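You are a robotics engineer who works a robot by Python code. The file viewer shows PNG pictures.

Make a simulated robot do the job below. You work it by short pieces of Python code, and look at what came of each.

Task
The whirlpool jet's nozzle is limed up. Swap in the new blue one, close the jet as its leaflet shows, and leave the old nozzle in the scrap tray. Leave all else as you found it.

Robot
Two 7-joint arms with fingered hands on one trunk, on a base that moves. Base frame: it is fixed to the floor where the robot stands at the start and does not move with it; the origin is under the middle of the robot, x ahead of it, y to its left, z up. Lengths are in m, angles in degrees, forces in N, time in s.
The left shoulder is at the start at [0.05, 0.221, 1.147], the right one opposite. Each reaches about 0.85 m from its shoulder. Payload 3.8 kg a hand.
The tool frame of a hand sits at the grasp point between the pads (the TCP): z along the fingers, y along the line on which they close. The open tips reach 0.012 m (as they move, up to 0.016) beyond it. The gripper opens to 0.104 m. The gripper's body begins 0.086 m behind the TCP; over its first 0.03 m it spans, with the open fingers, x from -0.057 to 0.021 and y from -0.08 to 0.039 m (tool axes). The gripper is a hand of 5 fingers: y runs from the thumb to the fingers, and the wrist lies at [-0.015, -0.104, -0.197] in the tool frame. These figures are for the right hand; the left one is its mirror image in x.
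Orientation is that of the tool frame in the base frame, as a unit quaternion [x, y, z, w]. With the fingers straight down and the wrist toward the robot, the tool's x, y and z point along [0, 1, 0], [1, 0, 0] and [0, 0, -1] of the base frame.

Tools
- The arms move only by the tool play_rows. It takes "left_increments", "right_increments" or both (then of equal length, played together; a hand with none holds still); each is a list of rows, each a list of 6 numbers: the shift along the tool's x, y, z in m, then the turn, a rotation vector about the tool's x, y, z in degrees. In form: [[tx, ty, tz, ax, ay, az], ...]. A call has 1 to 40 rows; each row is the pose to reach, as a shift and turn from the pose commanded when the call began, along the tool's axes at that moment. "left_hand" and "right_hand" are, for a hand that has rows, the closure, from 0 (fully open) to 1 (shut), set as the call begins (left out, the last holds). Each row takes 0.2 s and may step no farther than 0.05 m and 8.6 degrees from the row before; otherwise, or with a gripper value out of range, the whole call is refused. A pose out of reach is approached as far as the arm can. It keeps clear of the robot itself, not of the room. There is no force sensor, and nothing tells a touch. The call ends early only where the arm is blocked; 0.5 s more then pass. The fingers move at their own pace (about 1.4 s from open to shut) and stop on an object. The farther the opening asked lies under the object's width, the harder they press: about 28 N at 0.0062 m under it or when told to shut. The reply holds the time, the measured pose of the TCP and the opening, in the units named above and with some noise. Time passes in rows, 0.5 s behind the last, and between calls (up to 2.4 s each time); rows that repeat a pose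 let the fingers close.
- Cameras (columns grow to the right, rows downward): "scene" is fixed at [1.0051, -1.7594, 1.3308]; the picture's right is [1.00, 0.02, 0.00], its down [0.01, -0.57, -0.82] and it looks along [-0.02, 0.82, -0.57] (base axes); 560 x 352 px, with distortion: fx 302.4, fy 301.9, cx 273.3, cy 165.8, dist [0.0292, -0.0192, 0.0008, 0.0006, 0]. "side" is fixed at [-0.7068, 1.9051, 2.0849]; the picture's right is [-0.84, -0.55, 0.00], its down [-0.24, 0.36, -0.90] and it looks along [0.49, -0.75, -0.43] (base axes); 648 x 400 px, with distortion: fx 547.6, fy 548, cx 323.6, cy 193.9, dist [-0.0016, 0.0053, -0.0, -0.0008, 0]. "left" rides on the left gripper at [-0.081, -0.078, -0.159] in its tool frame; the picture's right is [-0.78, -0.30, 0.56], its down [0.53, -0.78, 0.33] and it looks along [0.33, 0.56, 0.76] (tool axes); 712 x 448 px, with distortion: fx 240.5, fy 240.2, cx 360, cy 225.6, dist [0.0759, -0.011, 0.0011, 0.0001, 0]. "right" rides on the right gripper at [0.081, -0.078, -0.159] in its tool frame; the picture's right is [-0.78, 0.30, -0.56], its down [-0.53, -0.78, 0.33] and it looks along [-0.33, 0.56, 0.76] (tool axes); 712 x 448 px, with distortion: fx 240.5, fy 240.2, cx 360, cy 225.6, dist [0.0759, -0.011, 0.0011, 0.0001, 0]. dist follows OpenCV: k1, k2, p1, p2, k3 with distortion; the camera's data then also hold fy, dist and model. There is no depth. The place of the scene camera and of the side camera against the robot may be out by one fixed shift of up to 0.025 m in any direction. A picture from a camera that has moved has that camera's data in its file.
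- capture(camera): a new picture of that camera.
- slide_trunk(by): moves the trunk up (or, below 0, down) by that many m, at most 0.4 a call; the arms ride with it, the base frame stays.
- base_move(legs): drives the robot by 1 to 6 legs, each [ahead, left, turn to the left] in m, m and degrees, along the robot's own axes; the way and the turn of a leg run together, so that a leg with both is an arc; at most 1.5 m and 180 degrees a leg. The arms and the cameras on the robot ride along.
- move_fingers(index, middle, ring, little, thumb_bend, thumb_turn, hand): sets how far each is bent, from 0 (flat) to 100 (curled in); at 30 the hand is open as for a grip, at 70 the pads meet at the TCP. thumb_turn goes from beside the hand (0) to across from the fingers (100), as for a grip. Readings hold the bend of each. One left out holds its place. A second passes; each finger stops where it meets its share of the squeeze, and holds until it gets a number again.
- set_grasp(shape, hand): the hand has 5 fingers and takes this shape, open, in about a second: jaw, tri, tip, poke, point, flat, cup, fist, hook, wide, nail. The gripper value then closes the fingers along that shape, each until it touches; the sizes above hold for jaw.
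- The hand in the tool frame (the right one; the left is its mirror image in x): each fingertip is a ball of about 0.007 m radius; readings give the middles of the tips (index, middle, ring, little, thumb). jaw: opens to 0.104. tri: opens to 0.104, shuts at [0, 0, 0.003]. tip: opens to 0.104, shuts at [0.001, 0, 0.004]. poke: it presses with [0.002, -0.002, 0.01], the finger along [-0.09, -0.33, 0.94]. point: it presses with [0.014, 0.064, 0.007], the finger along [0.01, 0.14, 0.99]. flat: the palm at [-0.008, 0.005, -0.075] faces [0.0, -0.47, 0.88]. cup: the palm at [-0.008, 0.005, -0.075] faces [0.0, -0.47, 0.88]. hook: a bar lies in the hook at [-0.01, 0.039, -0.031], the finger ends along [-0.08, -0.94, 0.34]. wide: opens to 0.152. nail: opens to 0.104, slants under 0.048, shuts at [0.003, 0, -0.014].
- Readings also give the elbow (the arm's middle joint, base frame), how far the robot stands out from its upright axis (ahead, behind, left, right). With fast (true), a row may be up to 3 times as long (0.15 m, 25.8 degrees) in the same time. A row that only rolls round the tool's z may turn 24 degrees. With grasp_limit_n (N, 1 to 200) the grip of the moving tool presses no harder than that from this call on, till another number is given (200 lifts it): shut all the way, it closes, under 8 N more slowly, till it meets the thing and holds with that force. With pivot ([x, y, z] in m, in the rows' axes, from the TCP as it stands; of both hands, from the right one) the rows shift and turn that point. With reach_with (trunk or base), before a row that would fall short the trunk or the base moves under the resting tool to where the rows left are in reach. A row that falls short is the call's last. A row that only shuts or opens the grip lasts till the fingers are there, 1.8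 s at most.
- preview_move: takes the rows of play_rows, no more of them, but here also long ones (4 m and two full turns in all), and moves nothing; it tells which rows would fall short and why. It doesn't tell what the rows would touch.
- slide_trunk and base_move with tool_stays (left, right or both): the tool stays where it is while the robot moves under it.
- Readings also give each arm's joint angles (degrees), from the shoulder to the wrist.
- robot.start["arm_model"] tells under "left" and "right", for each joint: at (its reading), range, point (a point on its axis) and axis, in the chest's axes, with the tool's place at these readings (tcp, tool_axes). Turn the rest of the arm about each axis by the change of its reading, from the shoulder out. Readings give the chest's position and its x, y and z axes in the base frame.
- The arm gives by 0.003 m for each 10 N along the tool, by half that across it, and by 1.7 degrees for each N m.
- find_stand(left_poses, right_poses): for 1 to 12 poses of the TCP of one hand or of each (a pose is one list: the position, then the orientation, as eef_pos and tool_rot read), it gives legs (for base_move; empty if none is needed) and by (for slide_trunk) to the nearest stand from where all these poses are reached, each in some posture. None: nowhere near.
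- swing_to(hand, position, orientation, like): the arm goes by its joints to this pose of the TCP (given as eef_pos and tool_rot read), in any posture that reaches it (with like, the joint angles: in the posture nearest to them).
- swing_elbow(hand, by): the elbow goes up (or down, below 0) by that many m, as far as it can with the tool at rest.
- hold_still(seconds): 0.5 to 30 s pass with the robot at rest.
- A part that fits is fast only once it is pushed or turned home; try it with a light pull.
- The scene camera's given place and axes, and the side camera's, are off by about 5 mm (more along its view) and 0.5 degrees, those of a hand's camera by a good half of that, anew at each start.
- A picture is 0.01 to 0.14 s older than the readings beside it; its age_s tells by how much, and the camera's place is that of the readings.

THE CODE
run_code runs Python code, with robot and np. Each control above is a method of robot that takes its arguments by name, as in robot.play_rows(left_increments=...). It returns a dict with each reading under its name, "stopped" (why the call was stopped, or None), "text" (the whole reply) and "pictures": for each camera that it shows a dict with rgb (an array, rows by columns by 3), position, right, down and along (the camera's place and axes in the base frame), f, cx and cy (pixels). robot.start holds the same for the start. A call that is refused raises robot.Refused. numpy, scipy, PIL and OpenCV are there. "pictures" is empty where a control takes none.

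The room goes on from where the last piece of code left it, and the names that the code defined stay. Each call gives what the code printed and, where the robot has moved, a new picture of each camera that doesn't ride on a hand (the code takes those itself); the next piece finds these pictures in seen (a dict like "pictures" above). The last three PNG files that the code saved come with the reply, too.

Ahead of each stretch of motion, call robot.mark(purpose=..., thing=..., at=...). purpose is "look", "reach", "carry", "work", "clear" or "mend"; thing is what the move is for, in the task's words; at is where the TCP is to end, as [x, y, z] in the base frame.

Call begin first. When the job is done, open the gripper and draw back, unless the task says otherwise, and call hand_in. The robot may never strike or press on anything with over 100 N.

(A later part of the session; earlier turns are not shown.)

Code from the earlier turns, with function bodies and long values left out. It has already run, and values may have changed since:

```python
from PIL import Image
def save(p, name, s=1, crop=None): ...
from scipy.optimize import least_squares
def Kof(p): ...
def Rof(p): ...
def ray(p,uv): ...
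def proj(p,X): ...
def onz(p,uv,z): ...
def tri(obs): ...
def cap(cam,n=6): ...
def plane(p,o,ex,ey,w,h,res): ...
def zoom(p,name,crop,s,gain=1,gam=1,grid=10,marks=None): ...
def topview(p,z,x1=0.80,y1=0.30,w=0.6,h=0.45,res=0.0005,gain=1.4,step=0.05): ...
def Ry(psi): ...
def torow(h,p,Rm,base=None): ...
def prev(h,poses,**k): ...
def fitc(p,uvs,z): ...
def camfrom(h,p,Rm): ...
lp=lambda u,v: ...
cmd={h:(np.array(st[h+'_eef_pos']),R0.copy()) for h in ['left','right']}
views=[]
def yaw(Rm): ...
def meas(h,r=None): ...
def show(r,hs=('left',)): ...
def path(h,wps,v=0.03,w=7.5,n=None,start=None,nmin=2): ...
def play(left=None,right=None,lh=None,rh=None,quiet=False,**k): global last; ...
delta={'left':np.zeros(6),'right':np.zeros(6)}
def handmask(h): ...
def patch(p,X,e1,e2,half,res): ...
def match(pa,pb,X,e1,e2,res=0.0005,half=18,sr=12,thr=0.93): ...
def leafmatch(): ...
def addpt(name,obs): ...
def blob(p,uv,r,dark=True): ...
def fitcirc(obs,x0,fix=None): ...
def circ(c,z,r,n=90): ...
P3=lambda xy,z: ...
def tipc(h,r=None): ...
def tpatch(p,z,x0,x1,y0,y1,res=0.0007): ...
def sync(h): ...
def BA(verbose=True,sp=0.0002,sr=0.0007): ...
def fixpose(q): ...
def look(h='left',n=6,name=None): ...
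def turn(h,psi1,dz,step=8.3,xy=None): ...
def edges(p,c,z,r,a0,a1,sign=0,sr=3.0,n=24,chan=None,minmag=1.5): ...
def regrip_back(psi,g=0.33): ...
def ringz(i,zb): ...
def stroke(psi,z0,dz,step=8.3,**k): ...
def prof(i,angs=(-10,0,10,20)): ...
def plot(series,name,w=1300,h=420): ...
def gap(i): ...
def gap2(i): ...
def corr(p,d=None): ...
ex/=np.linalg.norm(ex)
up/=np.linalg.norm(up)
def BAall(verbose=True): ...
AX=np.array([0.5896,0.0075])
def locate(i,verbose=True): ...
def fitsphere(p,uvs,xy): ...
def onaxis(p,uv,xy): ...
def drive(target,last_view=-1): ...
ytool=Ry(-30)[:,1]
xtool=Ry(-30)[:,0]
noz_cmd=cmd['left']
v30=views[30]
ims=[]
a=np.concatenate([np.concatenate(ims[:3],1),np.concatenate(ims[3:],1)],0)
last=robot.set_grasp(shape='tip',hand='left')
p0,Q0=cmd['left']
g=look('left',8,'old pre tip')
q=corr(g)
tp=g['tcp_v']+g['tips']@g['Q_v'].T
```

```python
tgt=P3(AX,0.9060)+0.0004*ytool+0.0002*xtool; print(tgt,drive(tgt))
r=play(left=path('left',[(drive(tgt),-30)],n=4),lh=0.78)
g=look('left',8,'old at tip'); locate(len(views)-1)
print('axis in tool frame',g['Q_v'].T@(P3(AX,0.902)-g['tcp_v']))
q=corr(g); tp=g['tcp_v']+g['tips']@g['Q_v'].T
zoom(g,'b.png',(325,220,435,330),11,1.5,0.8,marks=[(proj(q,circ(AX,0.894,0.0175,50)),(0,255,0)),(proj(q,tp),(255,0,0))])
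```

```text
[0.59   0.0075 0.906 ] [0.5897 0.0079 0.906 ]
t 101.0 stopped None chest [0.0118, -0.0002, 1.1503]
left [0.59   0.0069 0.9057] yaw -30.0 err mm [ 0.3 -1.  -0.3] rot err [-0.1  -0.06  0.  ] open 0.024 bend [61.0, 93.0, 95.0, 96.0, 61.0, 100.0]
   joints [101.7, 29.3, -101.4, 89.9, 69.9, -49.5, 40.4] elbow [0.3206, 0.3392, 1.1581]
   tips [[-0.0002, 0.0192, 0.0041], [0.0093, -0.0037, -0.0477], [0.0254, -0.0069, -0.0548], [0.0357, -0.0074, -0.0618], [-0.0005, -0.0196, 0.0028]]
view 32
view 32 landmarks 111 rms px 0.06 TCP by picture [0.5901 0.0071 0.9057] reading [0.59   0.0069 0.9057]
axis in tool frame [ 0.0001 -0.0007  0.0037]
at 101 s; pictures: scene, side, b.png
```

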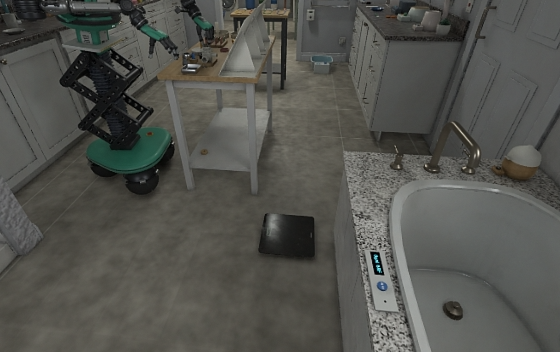

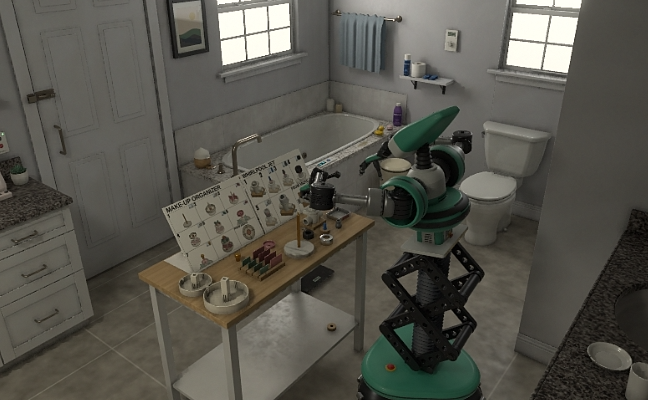

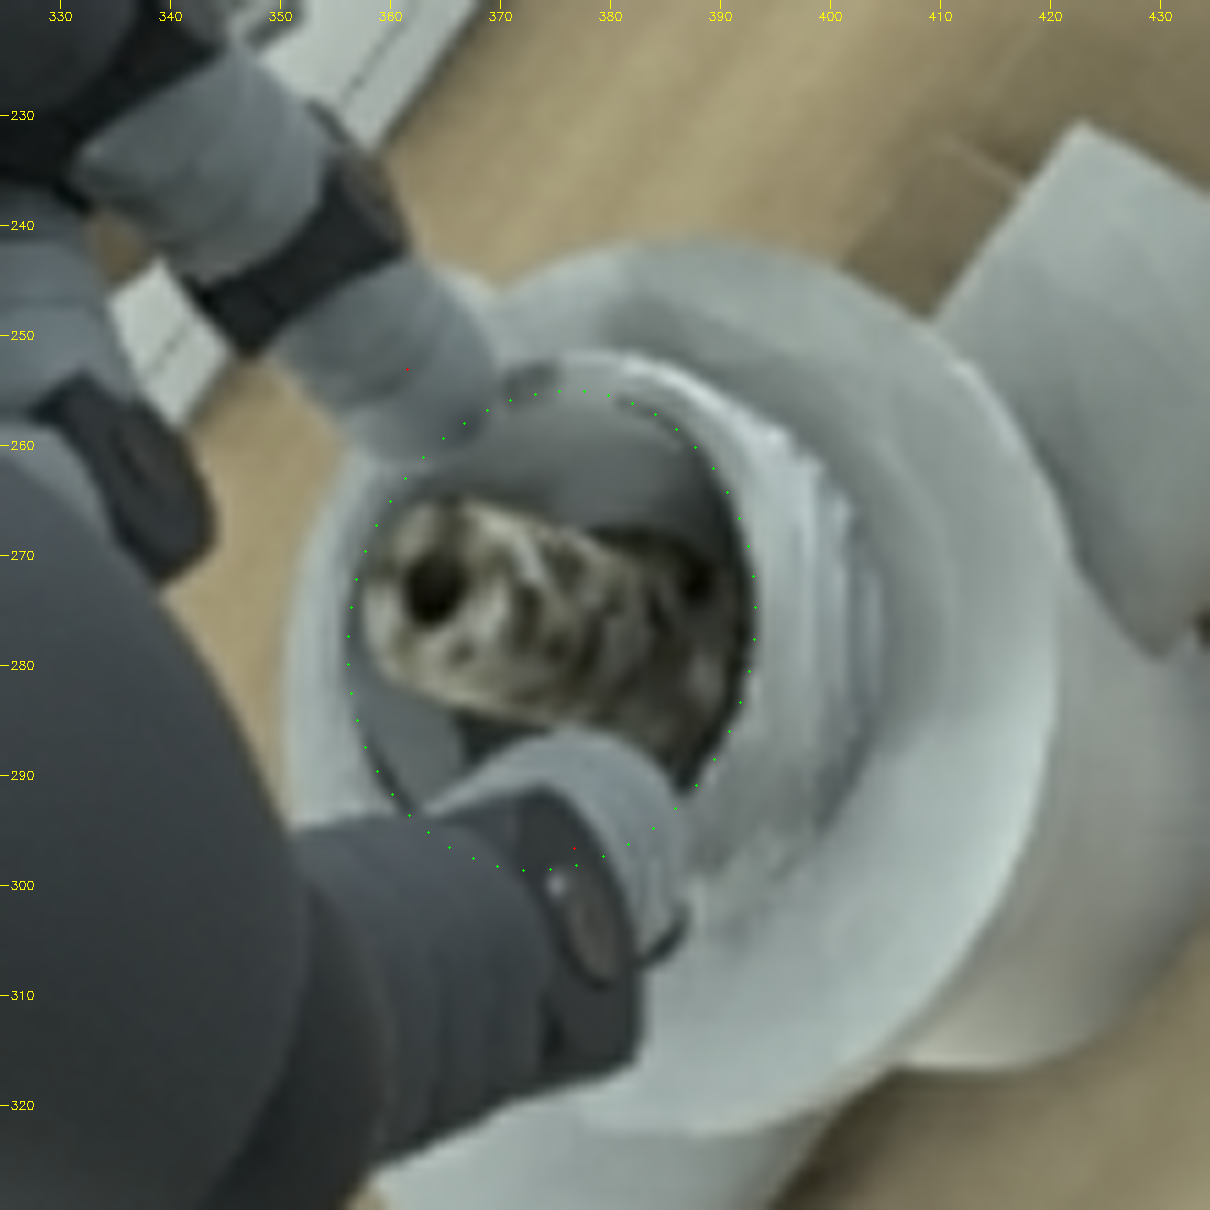

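```python
p0,Q0=cmd['left']; p1=p0+[0,0,-0.001]
r=play(left=[(p0,Q0)]+[(p1,Q0)]*4,lh=1.0,grasp_limit_n=200)
def nozpic(g,crop=(335,235,415,315),s=9):
    q=corr(g); tp=g['tcp_v']+g['tips']@g['Q_v'].T
    return zoom(g,None,crop,s,1.5,0.8,marks=[(proj(q,circ(AX,0.894,0.0175,50)),(0,255,0)),(proj(q,circ(AX,0.9086,0.0065,20)),(255,0,0)),(proj(q,tp),(0,255,255))])
ga=look('left',8,'old grip tip'); locate(len(views)-1)
noz_cmd=cmd['left']
robot.mark(purpose='work',thing="pull the old nozzle out of the jet",at=[0.59,0.0075,0.953])
r=play(left=[(p1+[0,0,d],Q0) for d in (0.0015,0.003,0.0045,0.006)])
gb=look('left',8,'old pull'); locate(len(views)-1)
Image.fromarray(np.concatenate([nozpic(ga),nozpic(gb)],1)).save('b.png')
```

```text
t 104.1 stopped None chest [0.0114, -0.0002, 1.1504]
left [0.5901 0.0071 0.9054] yaw -30.0 err mm [ 0.4 -0.8  0.4] rot err [-0.1  -0.06  0.  ] open 0.0139 bend [66.0, 100.0, 100.0, 100.0, 67.0, 100.0]
   joints [101.6, 29.2, -101.4, 89.8, 69.9, -49.5, 40.3] elbow [0.32, 0.3381, 1.1543]
   tips [[-0.0012, 0.0124, 0.0032], [0.007, -0.0024, -0.0594], [0.0251, -0.0044, -0.0657], [0.0369, -0.0049, -0.071], [-0.0009, -0.0098, 0.0022]]
view 33
view 33 landmarks 112 rms px 0.06 TCP by picture [0.5902 0.0073 0.9055] reading [0.5901 0.0071 0.9054]
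t 105.3 stopped None chest [0.0109, 0.0002, 1.1525]
left [0.5912 0.0079 0.9127] yaw -30.0 err mm [ 1.5 -0.   1.7] rot err [-0.1  -0.06  0.  ] open 0.0137 bend [65.0, 100.0, 100.0, 100.0, 67.0, 100.0]
   joints [102.8, 29.2, -102.1, 89.7, 70.9, -49.3, 40.2] elbow [0.3186, 0.3368, 1.1635]
   tips [[-0.0007, 0.014, 0.0028], [0.0085, -0.0033, -0.0593], [0.0251, -0.0044, -0.0657], [0.0369, -0.0049, -0.071], [-0.0003, -0.0098, 0.0017]]
view 34
view 34 landmarks 114 rms px 0.06 TCP by picture [0.5908 0.0076 0.9116] reading [0.5912 0.0079 0.9127]
at 105 s; pictures: scene, side, b.png
```

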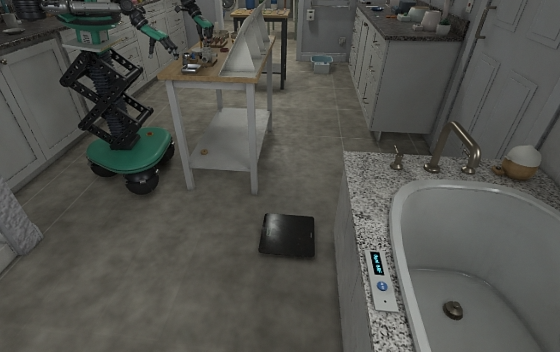

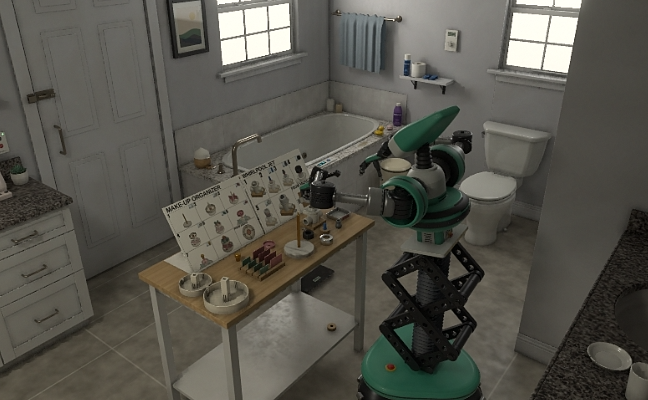

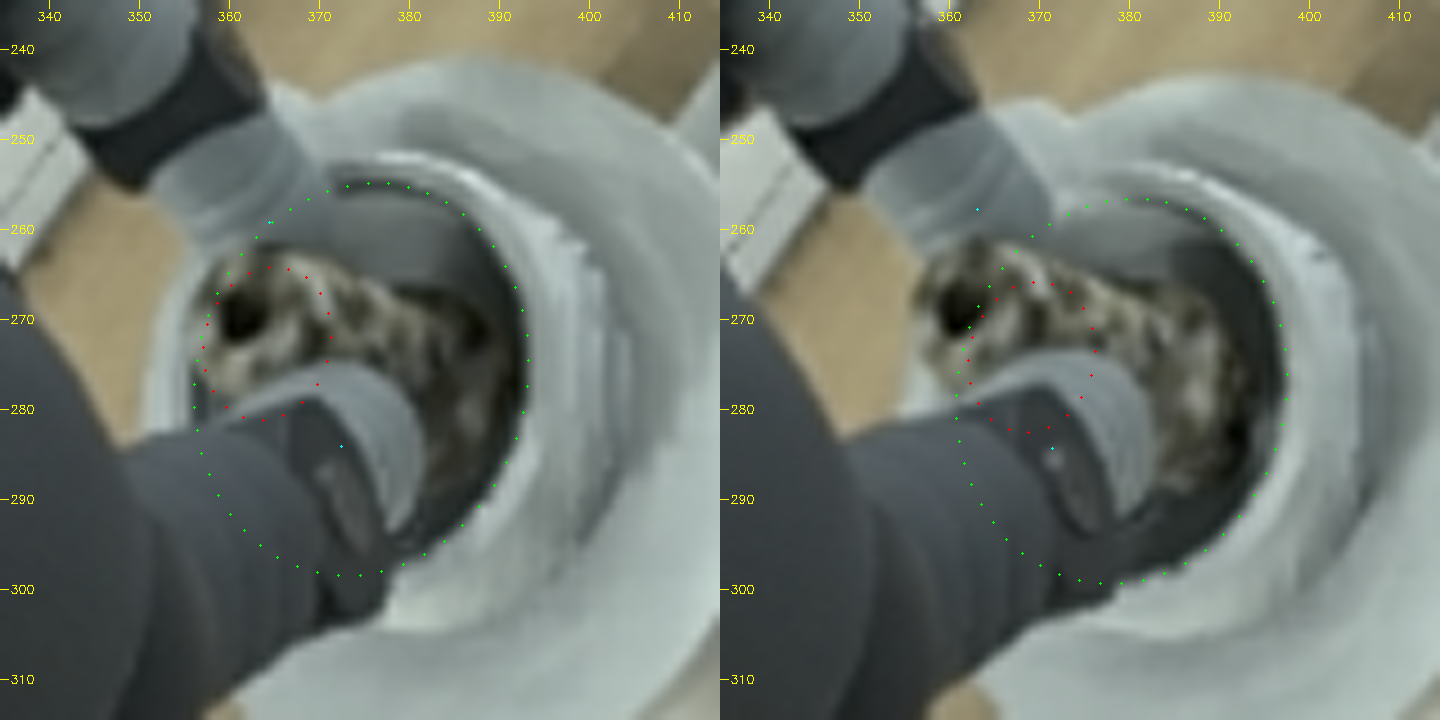

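```python
r=play(left=[(p1+[0,0,d],Q0) for d in (0.010,0.016,0.024,0.034,0.044,0.05)])
g=look('left',8,'old out'); locate(len(views)-1)
q=corr(g)
zoom(g,'b.png',(335,235,435,335),12,1.5,0.7,marks=[(proj(q,circ(AX,0.894,0.0175,50)),(0,255,0))])
zoom(cap('scene',16),'a.png',(180,20,230,70),14,1.4)
```

```text
t 106.7 stopped None chest [0.011, 0.0002, 1.1526]
left [0.5905 0.0082 0.9541] yaw -30.0 err mm [ 0.8  0.3 -0.9] rot err [-0.2  -0.11  0.  ] open 0.0125 bend [65.0, 100.0, 100.0, 100.0, 68.0, 100.0]
   joints [105.7, 29.7, -98.9, 90.2, 74.9, -53.5, 37.7] elbow [0.3147, 0.3412, 1.174]
   tips [[-0.0007, 0.014, 0.0028], [0.0081, -0.0017, -0.059], [0.0251, -0.0044, -0.0657], [0.0369, -0.0049, -0.071], [-0.0009, -0.0086, 0.0028]]
view 35
view 35 landmarks 98 rms px 0.11 TCP by picture [0.591  0.0075 0.9539] reading [0.5905 0.0082 0.9541]
at 107 s; pictures: scene, side, b.png, a.png
```

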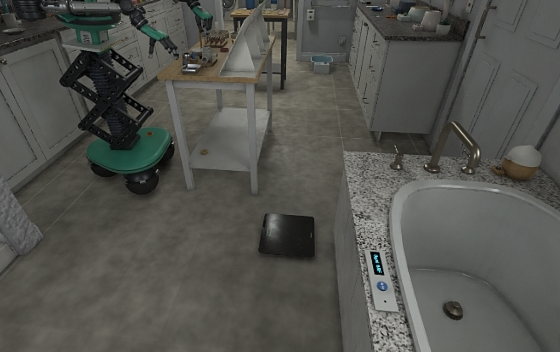

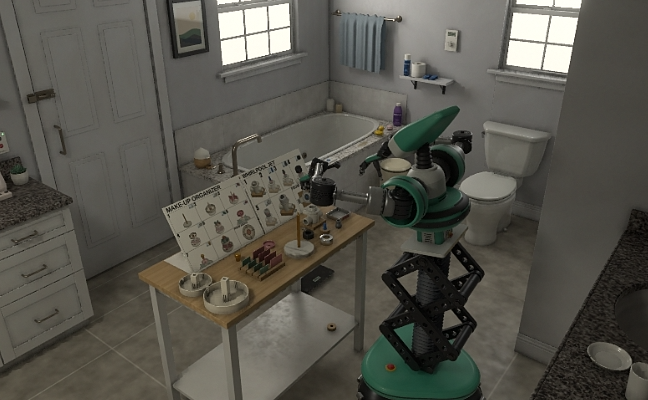

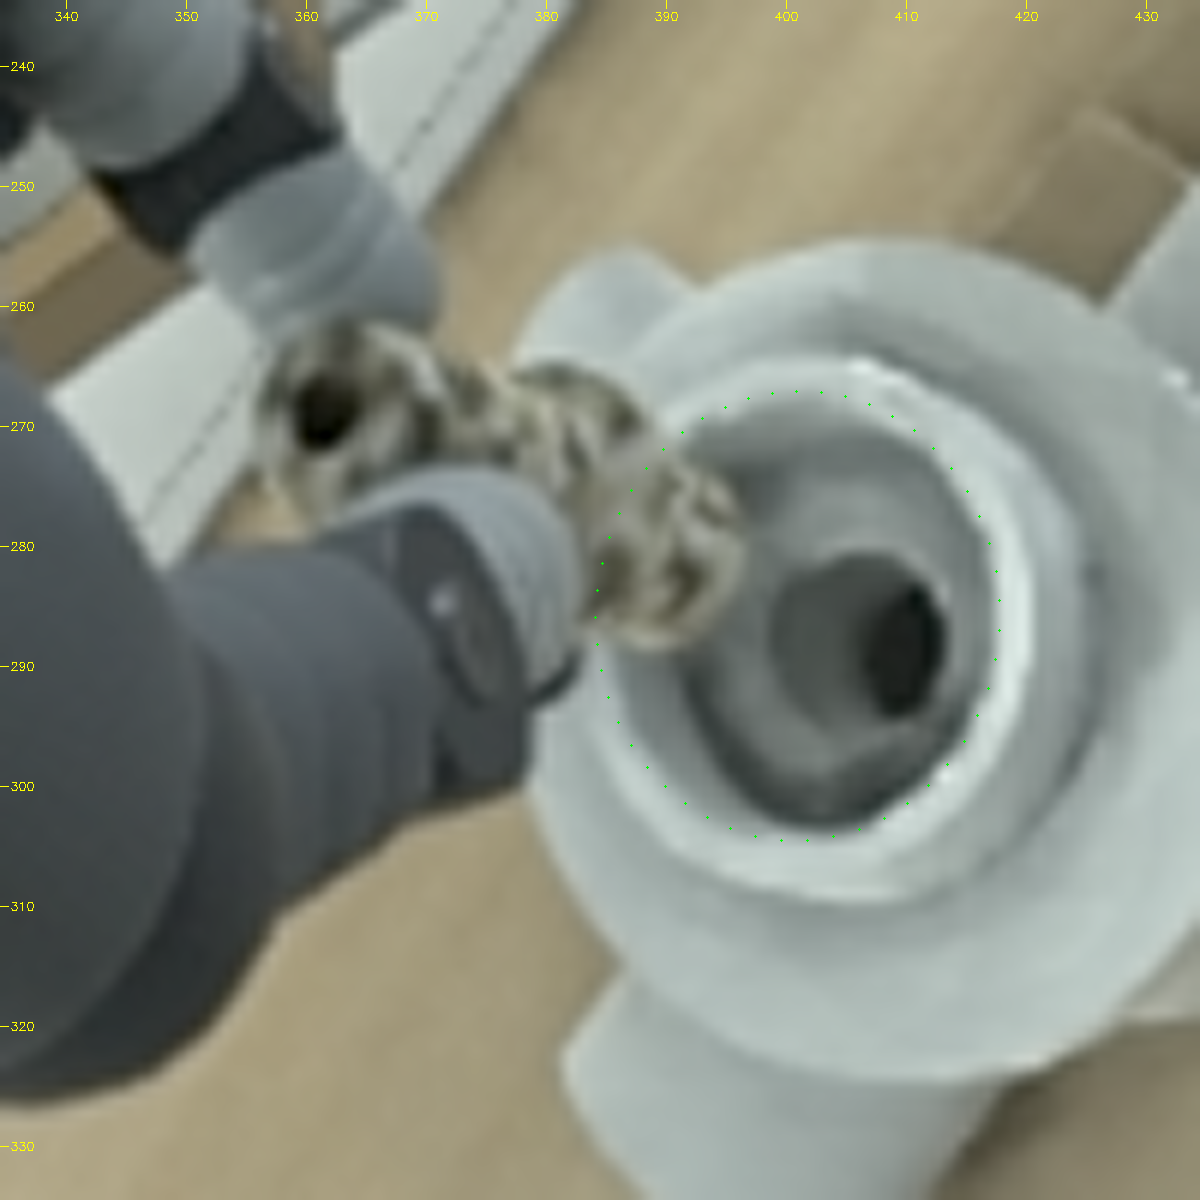

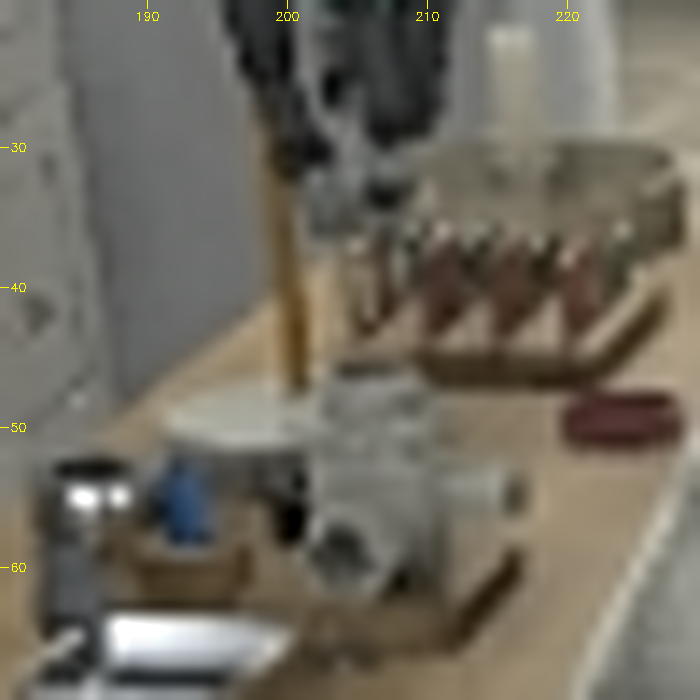

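```python
v35=views[35]
bore=[(398.6,287),(400.5,282.7),(406,280.5),(411,282.5),(413.2,287.5),(412,292),(408.5,294.8),(403.5,295.3),(400,292.5)]
print('bore',fitcirc([(v35,bore)],[0,0,.878,.0075],fix=[AX[0],AX[1],None,None]))
def toolcam(p):
    """the corrected camera in the true tool frame"""
    q=corr(p,delta[p['hand']]); T=p['tcp']; Q=p['Q']; o=dict(q)
    o['position']=Q.T@(q['position']-T)
    for k in ('right','down','along'): o[k]=Q.T@q[k]
    return o
TC=toolcam(v35); print(TC['position'])
for z in (-0.004,-0.003,-0.002): print('top',onz(TC,(361.7,268.8),z))
endp=[(396.3,279),(395,284.5),(390.5,288.3),(386,287.5),(394,273.5)]
for z in (0.038,0.041,0.044,0.047):
    P=np.array([onz(TC,u,z)[:2] for u in endp]); s=least_squares(lambda c: np.linalg.norm(P-c,axis=1)-0.0065,[0,0]); print('end',z,s.x,np.std(s.fun))
zoom(views[22],'a.png',(465,140,665,285),6,1.5)
zoom(views[25],'b.png',(330,105,465,230),8,1.5)
```

```text
bore (array([0.5896, 0.0075, 0.8811, 0.0077]), np.float64(0.48))
[-0.0788 -0.0745 -0.1584]
top [ 0.0003  0.0027 -0.004 ]
top [ 0.0009  0.0032 -0.003 ]
top [ 0.0014  0.0037 -0.002 ]
end 0.038 [-0.001  -0.0006] 0.00037884964997887693
end 0.041 [0.0001 0.0005] 0.000426385261442957
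end 0.044 [0.0012 0.0015] 0.00047380592103598543
end 0.047 [0.0024 0.0025] 0.0005209826224021243
at 107 s; pictures: a.png, b.png
```

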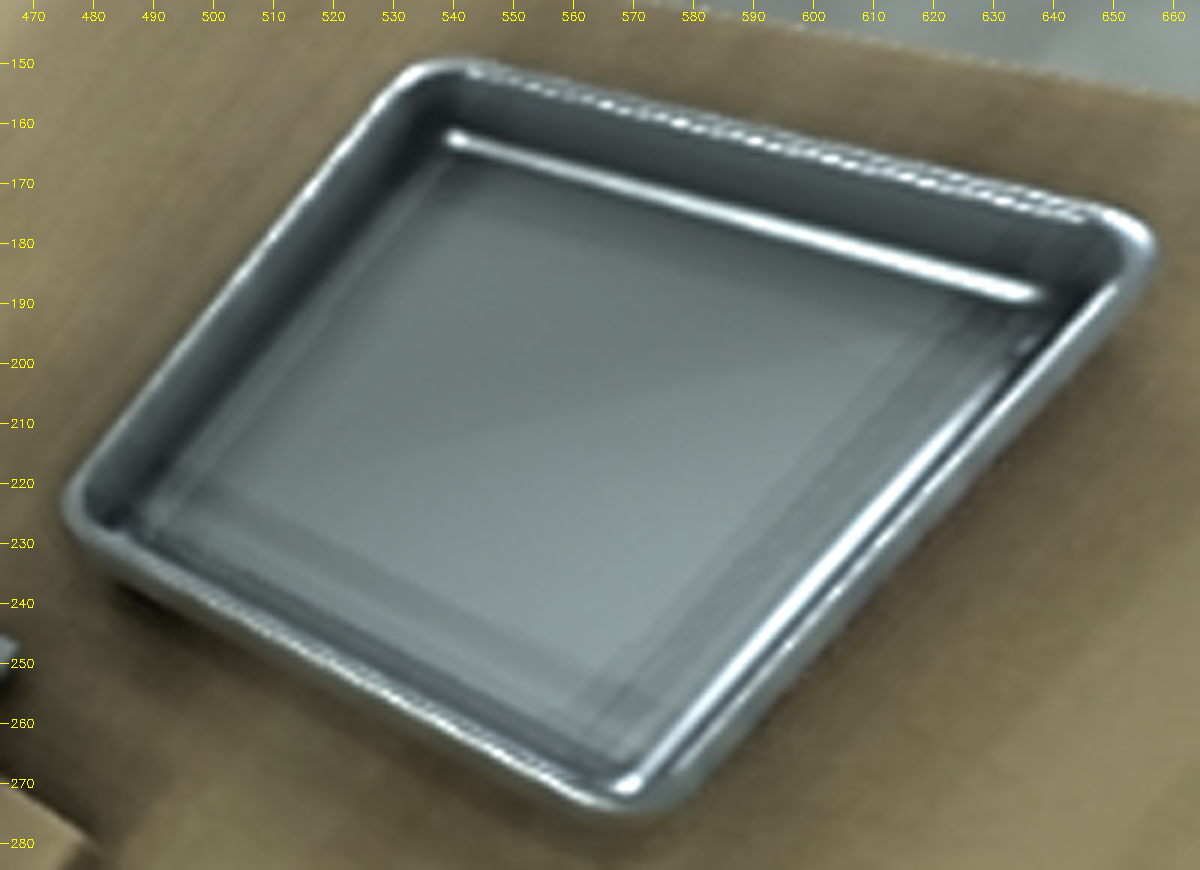

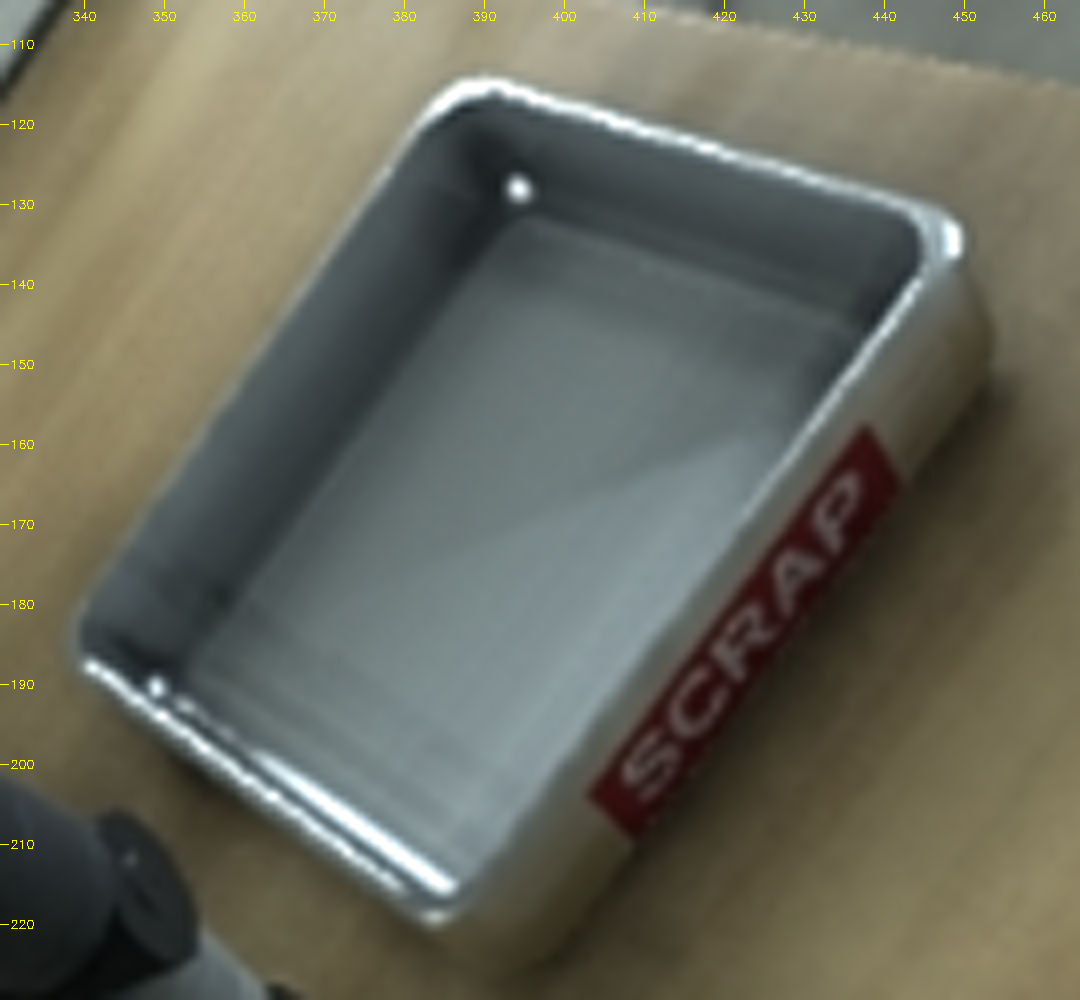

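```python
T_=np.array([0.5272,-0.126])
ps=path('left',[((0.565,-0.045,0.95),-30),(P3(T_+[0.003,0.008],0.895),-30),(P3(T_,0.856),-30)],v=0.028)+[(P3(T_,z),Ry(-30)) for z in (0.8495,0.8455)]
print(len(ps),prev('left',ps))
robot.mark(purpose='carry',thing="the old nozzle, to the scrap tray",at=[0.5272,-0.126,0.8455])
r=play(left=ps)
g=look('left',8,'old in tray'); locate(len(views)-1)
zoom(g,'a.png',(290,190,500,380),6,1.5,0.8)
```

```text
11 every row is in reach
left fingertips at the last pose, as now bent (base frame): [[0.54, -0.135, 0.843], [0.53, -0.119, 0.905], [0.537, -0.103, 0.912], [0.542, -0.092, 0.917], [0.52, -0.123, 0.843]]
t 109.2 stopped None chest [0.0109, -0.0012, 1.153]
left [ 0.5289 -0.1258  0.8457] yaw -30.0 err mm [1.7 0.2 0.2] rot err [-0.1  -0.06  0.  ] open 0.0136 bend [65.0, 100.0, 100.0, 100.0, 67.0, 100.0]
   joints [96.8, 9.0, -106.0, 85.4, 56.2, -51.5, 62.8] elbow [0.3404, 0.2404, 1.131]
   tips [[-0.0007, 0.014, 0.0028], [0.0081, -0.0017, -0.059], [0.0251, -0.0044, -0.0657], [0.0369, -0.0049, -0.071], [-0.0002, -0.0084, 0.0017]]
view 36
view 36 landmarks 73 rms px 0.11 TCP by picture [ 0.5284 -0.1265  0.8454] reading [ 0.5289 -0.1258  0.8457]
at 109 s; pictures: scene, side, a.png
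```

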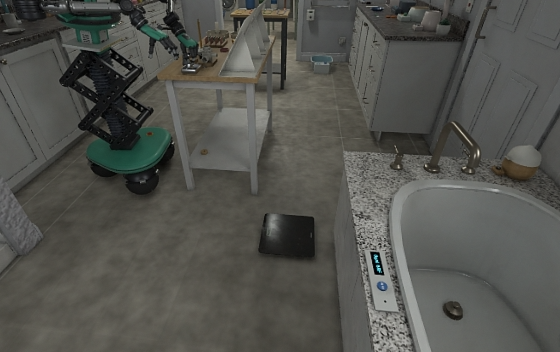

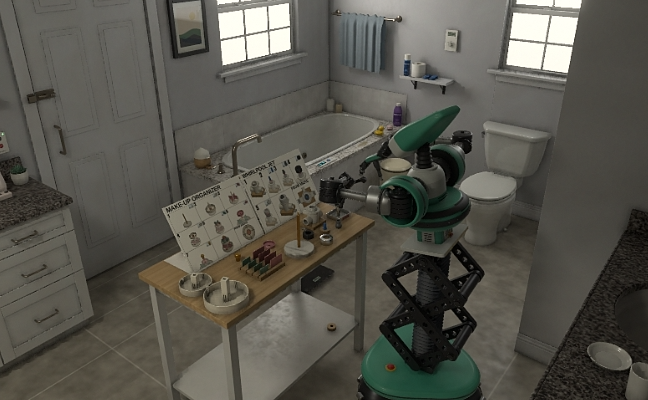

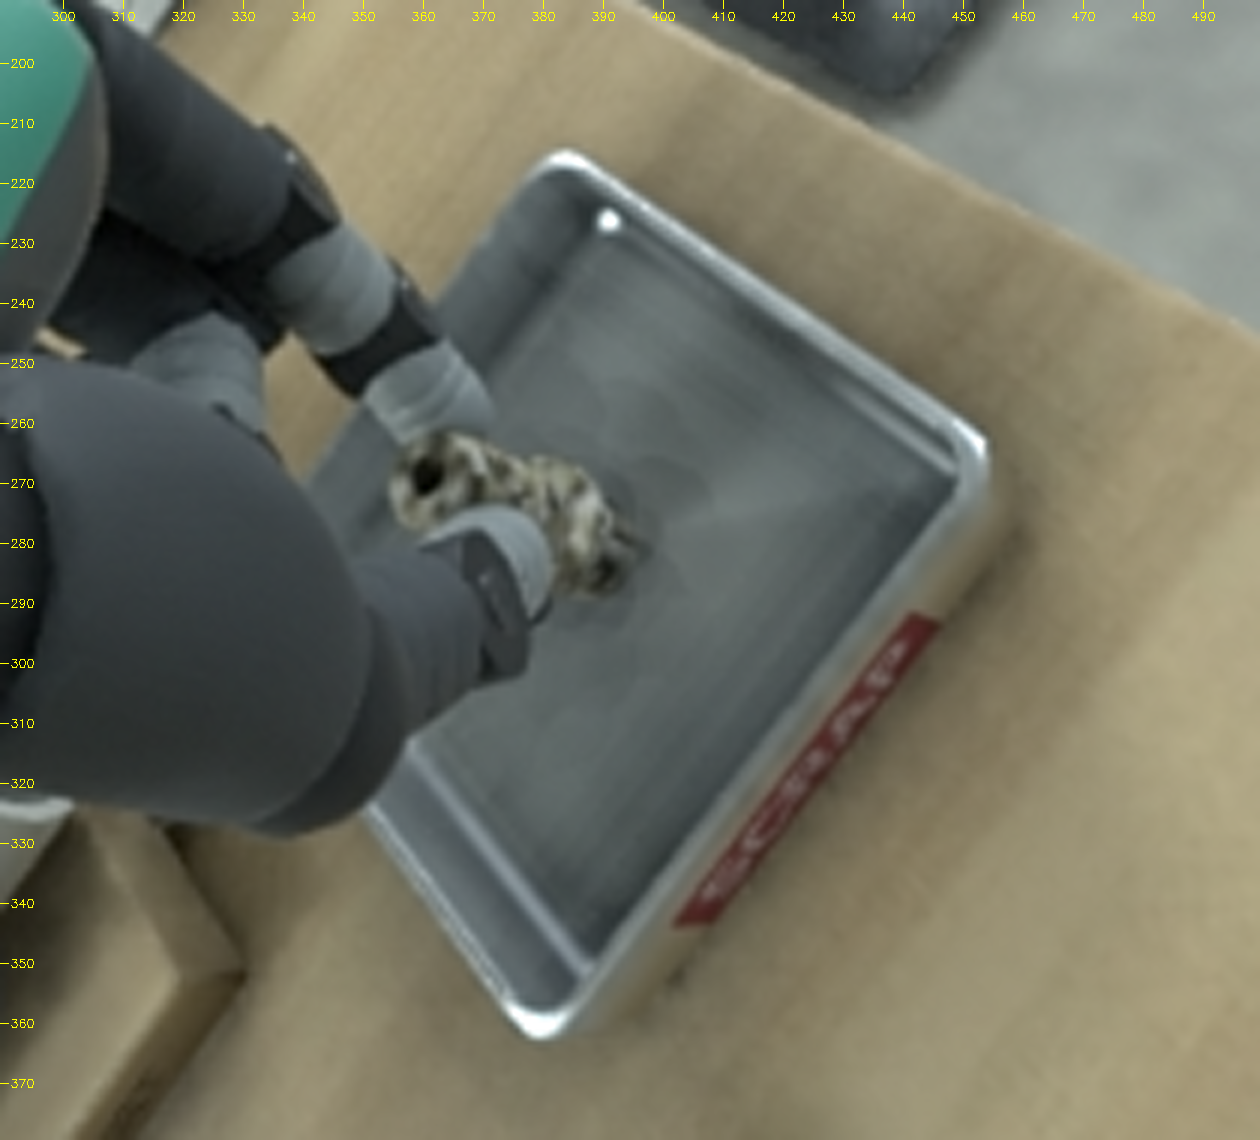

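```python
robot.mark(purpose='clear',thing="the old nozzle in the scrap tray",at=[0.5272,-0.126,0.875])
r=play(left=[cmd['left']]+path('left',[(P3(T_,0.872),-30)],n=3),lh=0.68,quiet=True)
g=look('left',6,'old released')
zoom(g,'a.png',(290,190,500,380),5,1.5,0.8)
NZ=np.array([0.5002,0.0402]); PS=-10; yt=Ry(PS)[:,1]; xt=Ry(PS)[:,0]
tgt=P3(NZ,0.864)-0.0015*yt+0.0003*xt+[-0.0008,0.001,0]
ps=path('left',[((0.508,-0.07,0.895),-24),((0.498,0.02,0.888),-12),(tgt,PS)],v=0.028)
print(len(ps),prev('left',ps))
robot.mark(purpose='reach',thing="the new blue nozzle",at=[0.499,0.0405,0.8445])
r=play(left=ps,lh=0.74)
g=look('left',8,'new pre'); locate(len(views)-1)
q=corr(g)
zoom(g,'b.png',(325,220,435,330),11,1.5,0.8,marks=[(proj(q,circ(NZ,0.8468,0.0065,20)),(255,0,0))])
zoom(g,'c.png',(0,0,712,448),2,1.4,grid=50)
```

```text
view 37
9 every row is in reach
left fingertips at the last pose, as now bent (base frame): [[0.523, 0.037, 0.86], [0.497, 0.05, 0.911], [0.496, 0.067, 0.919], [0.497, 0.078, 0.926], [0.475, 0.045, 0.862]]
t 113.5 stopped None chest [0.0108, -0.0009, 1.1529]
left [0.4979 0.041  0.8637] yaw -10.1 err mm [-0.1 -0.8 -0.3] rot err [-0.09 -0.07 -0.14] open 0.0277 bend [59.0, 93.0, 95.0, 96.0, 59.0, 100.0]
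   joints [102.2, 37.1, -109.0, 114.5, 47.7, -63.3, 81.9] elbow [0.3027, 0.374, 1.1595]
   tips [[0.0008, 0.0208, 0.0042], [0.0091, -0.0043, -0.0468], [0.025, -0.0063, -0.0554], [0.0368, -0.0074, -0.062], [-0.0003, -0.022, 0.003]]
view 38
view 38 landmarks 131 rms px 0.10 TCP by picture [0.4973 0.0413 0.8644] reading [0.4979 0.041  0.8637]
at 113 s; pictures: scene, side, a.png, b.png, c.png
```

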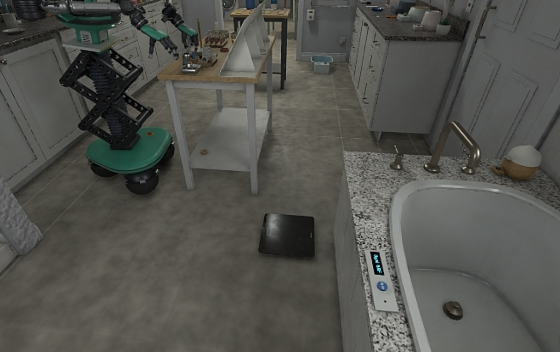

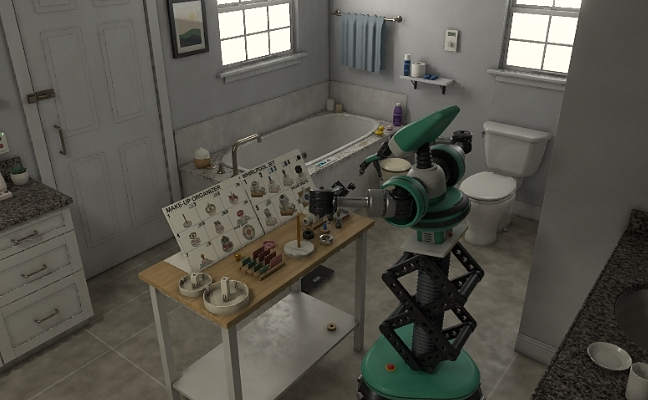

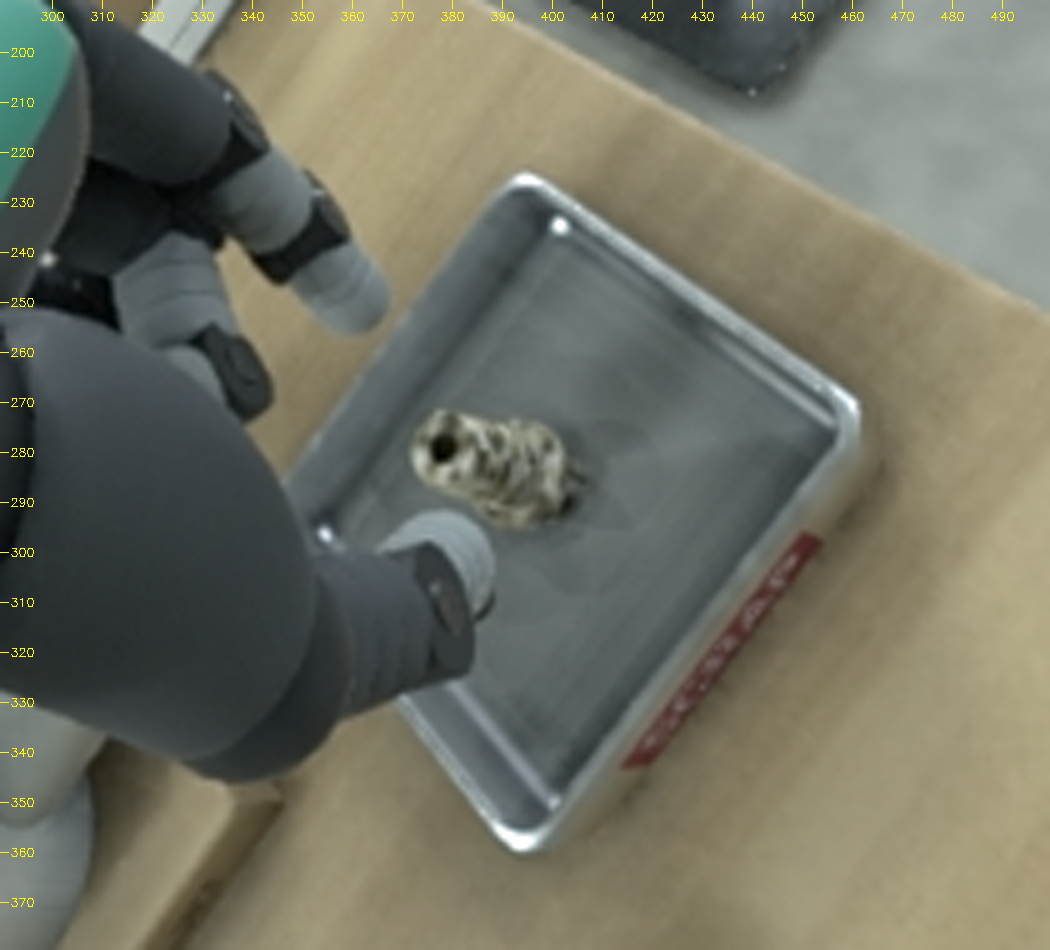

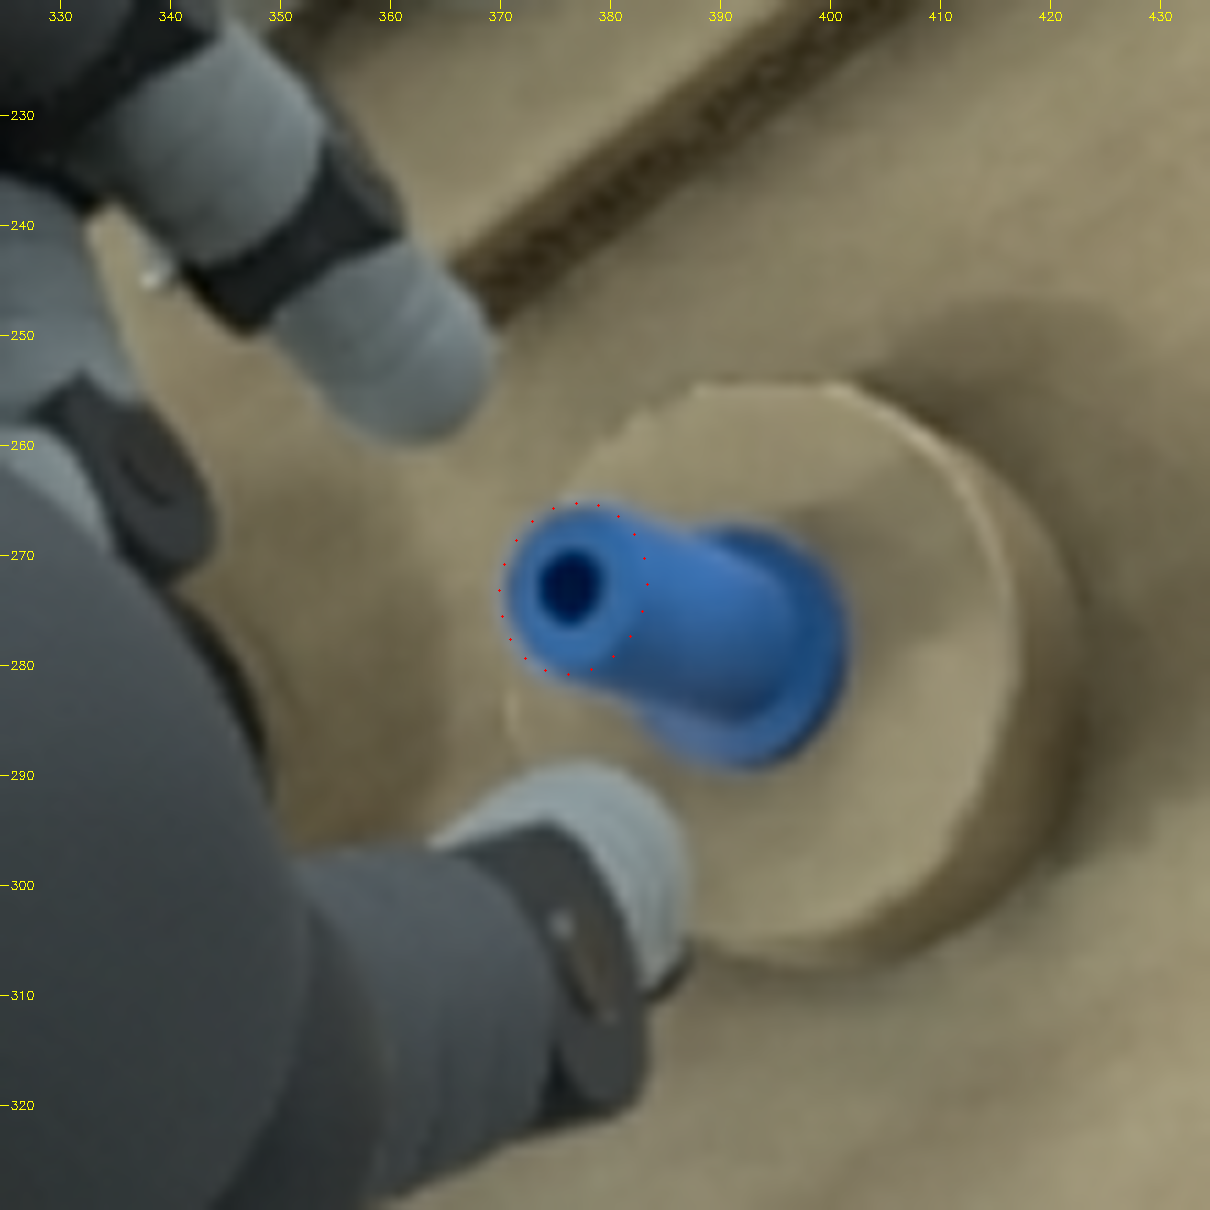

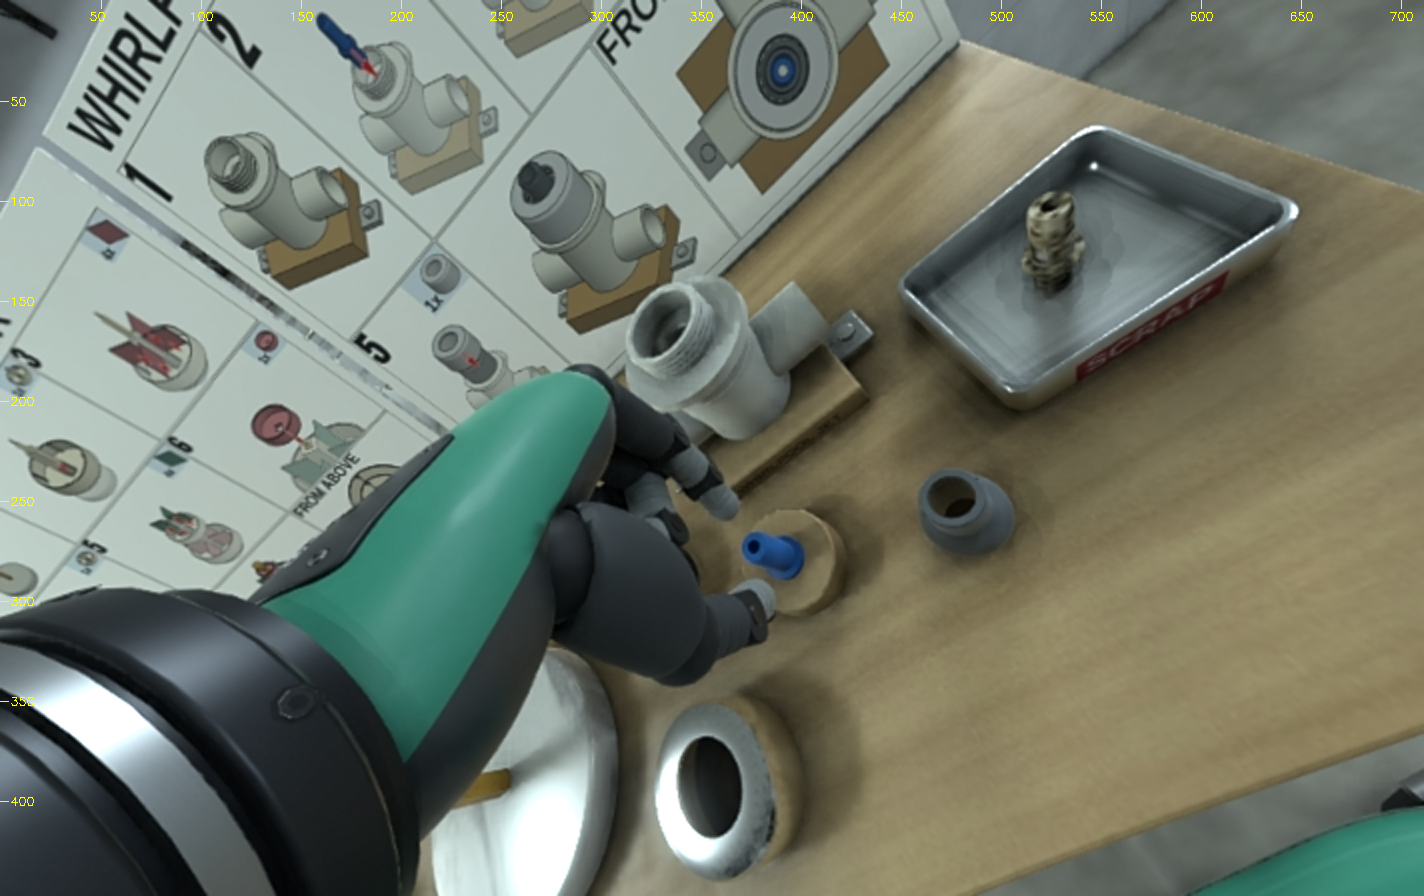

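```python
tgt=P3(NZ,0.8440)-0.0015*yt+0.0002*xt; print(tgt,drive(tgt))
r=play(left=path('left',[(drive(tgt),PS)],n=4))
g=look('left',8,'new at'); locate(len(views)-1)
print('stem in tool frame',g['Q_v'].T@(P3(NZ,0.841)-g['tcp_v']))
q=corr(g)
zoom(g,'b.png',(325,220,435,330),11,1.5,0.8,marks=[(proj(q,circ(NZ,0.8468,0.0065,20)),(255,0,0))])
```

```text
[0.4988 0.0407 0.844 ] [0.4995 0.0411 0.8436]
t 114.6 stopped None chest [0.011, -0.0011, 1.1529]
left [0.4997 0.0412 0.8434] yaw -10.1 err mm [ 0.2  0.1 -0.2] rot err [-0.09 -0.07 -0.14] open 0.0277 bend [59.0, 93.0, 95.0, 96.0, 59.0, 100.0]
   joints [99.6, 36.2, -109.8, 112.6, 44.9, -62.0, 82.8] elbow [0.3004, 0.3726, 1.1473]
   tips [[0.0008, 0.0208, 0.0042], [0.0091, -0.0043, -0.0468], [0.025, -0.0063, -0.0554], [0.0368, -0.0074, -0.062], [-0.0003, -0.022, 0.003]]
view 39
view 39 landmarks 115 rms px 0.09 TCP by picture [0.5002 0.0405 0.8435] reading [0.4997 0.0412 0.8434]
stem in tool frame [-0.0003  0.0001  0.0025]
at 115 s; pictures: scene, side, b.png
```

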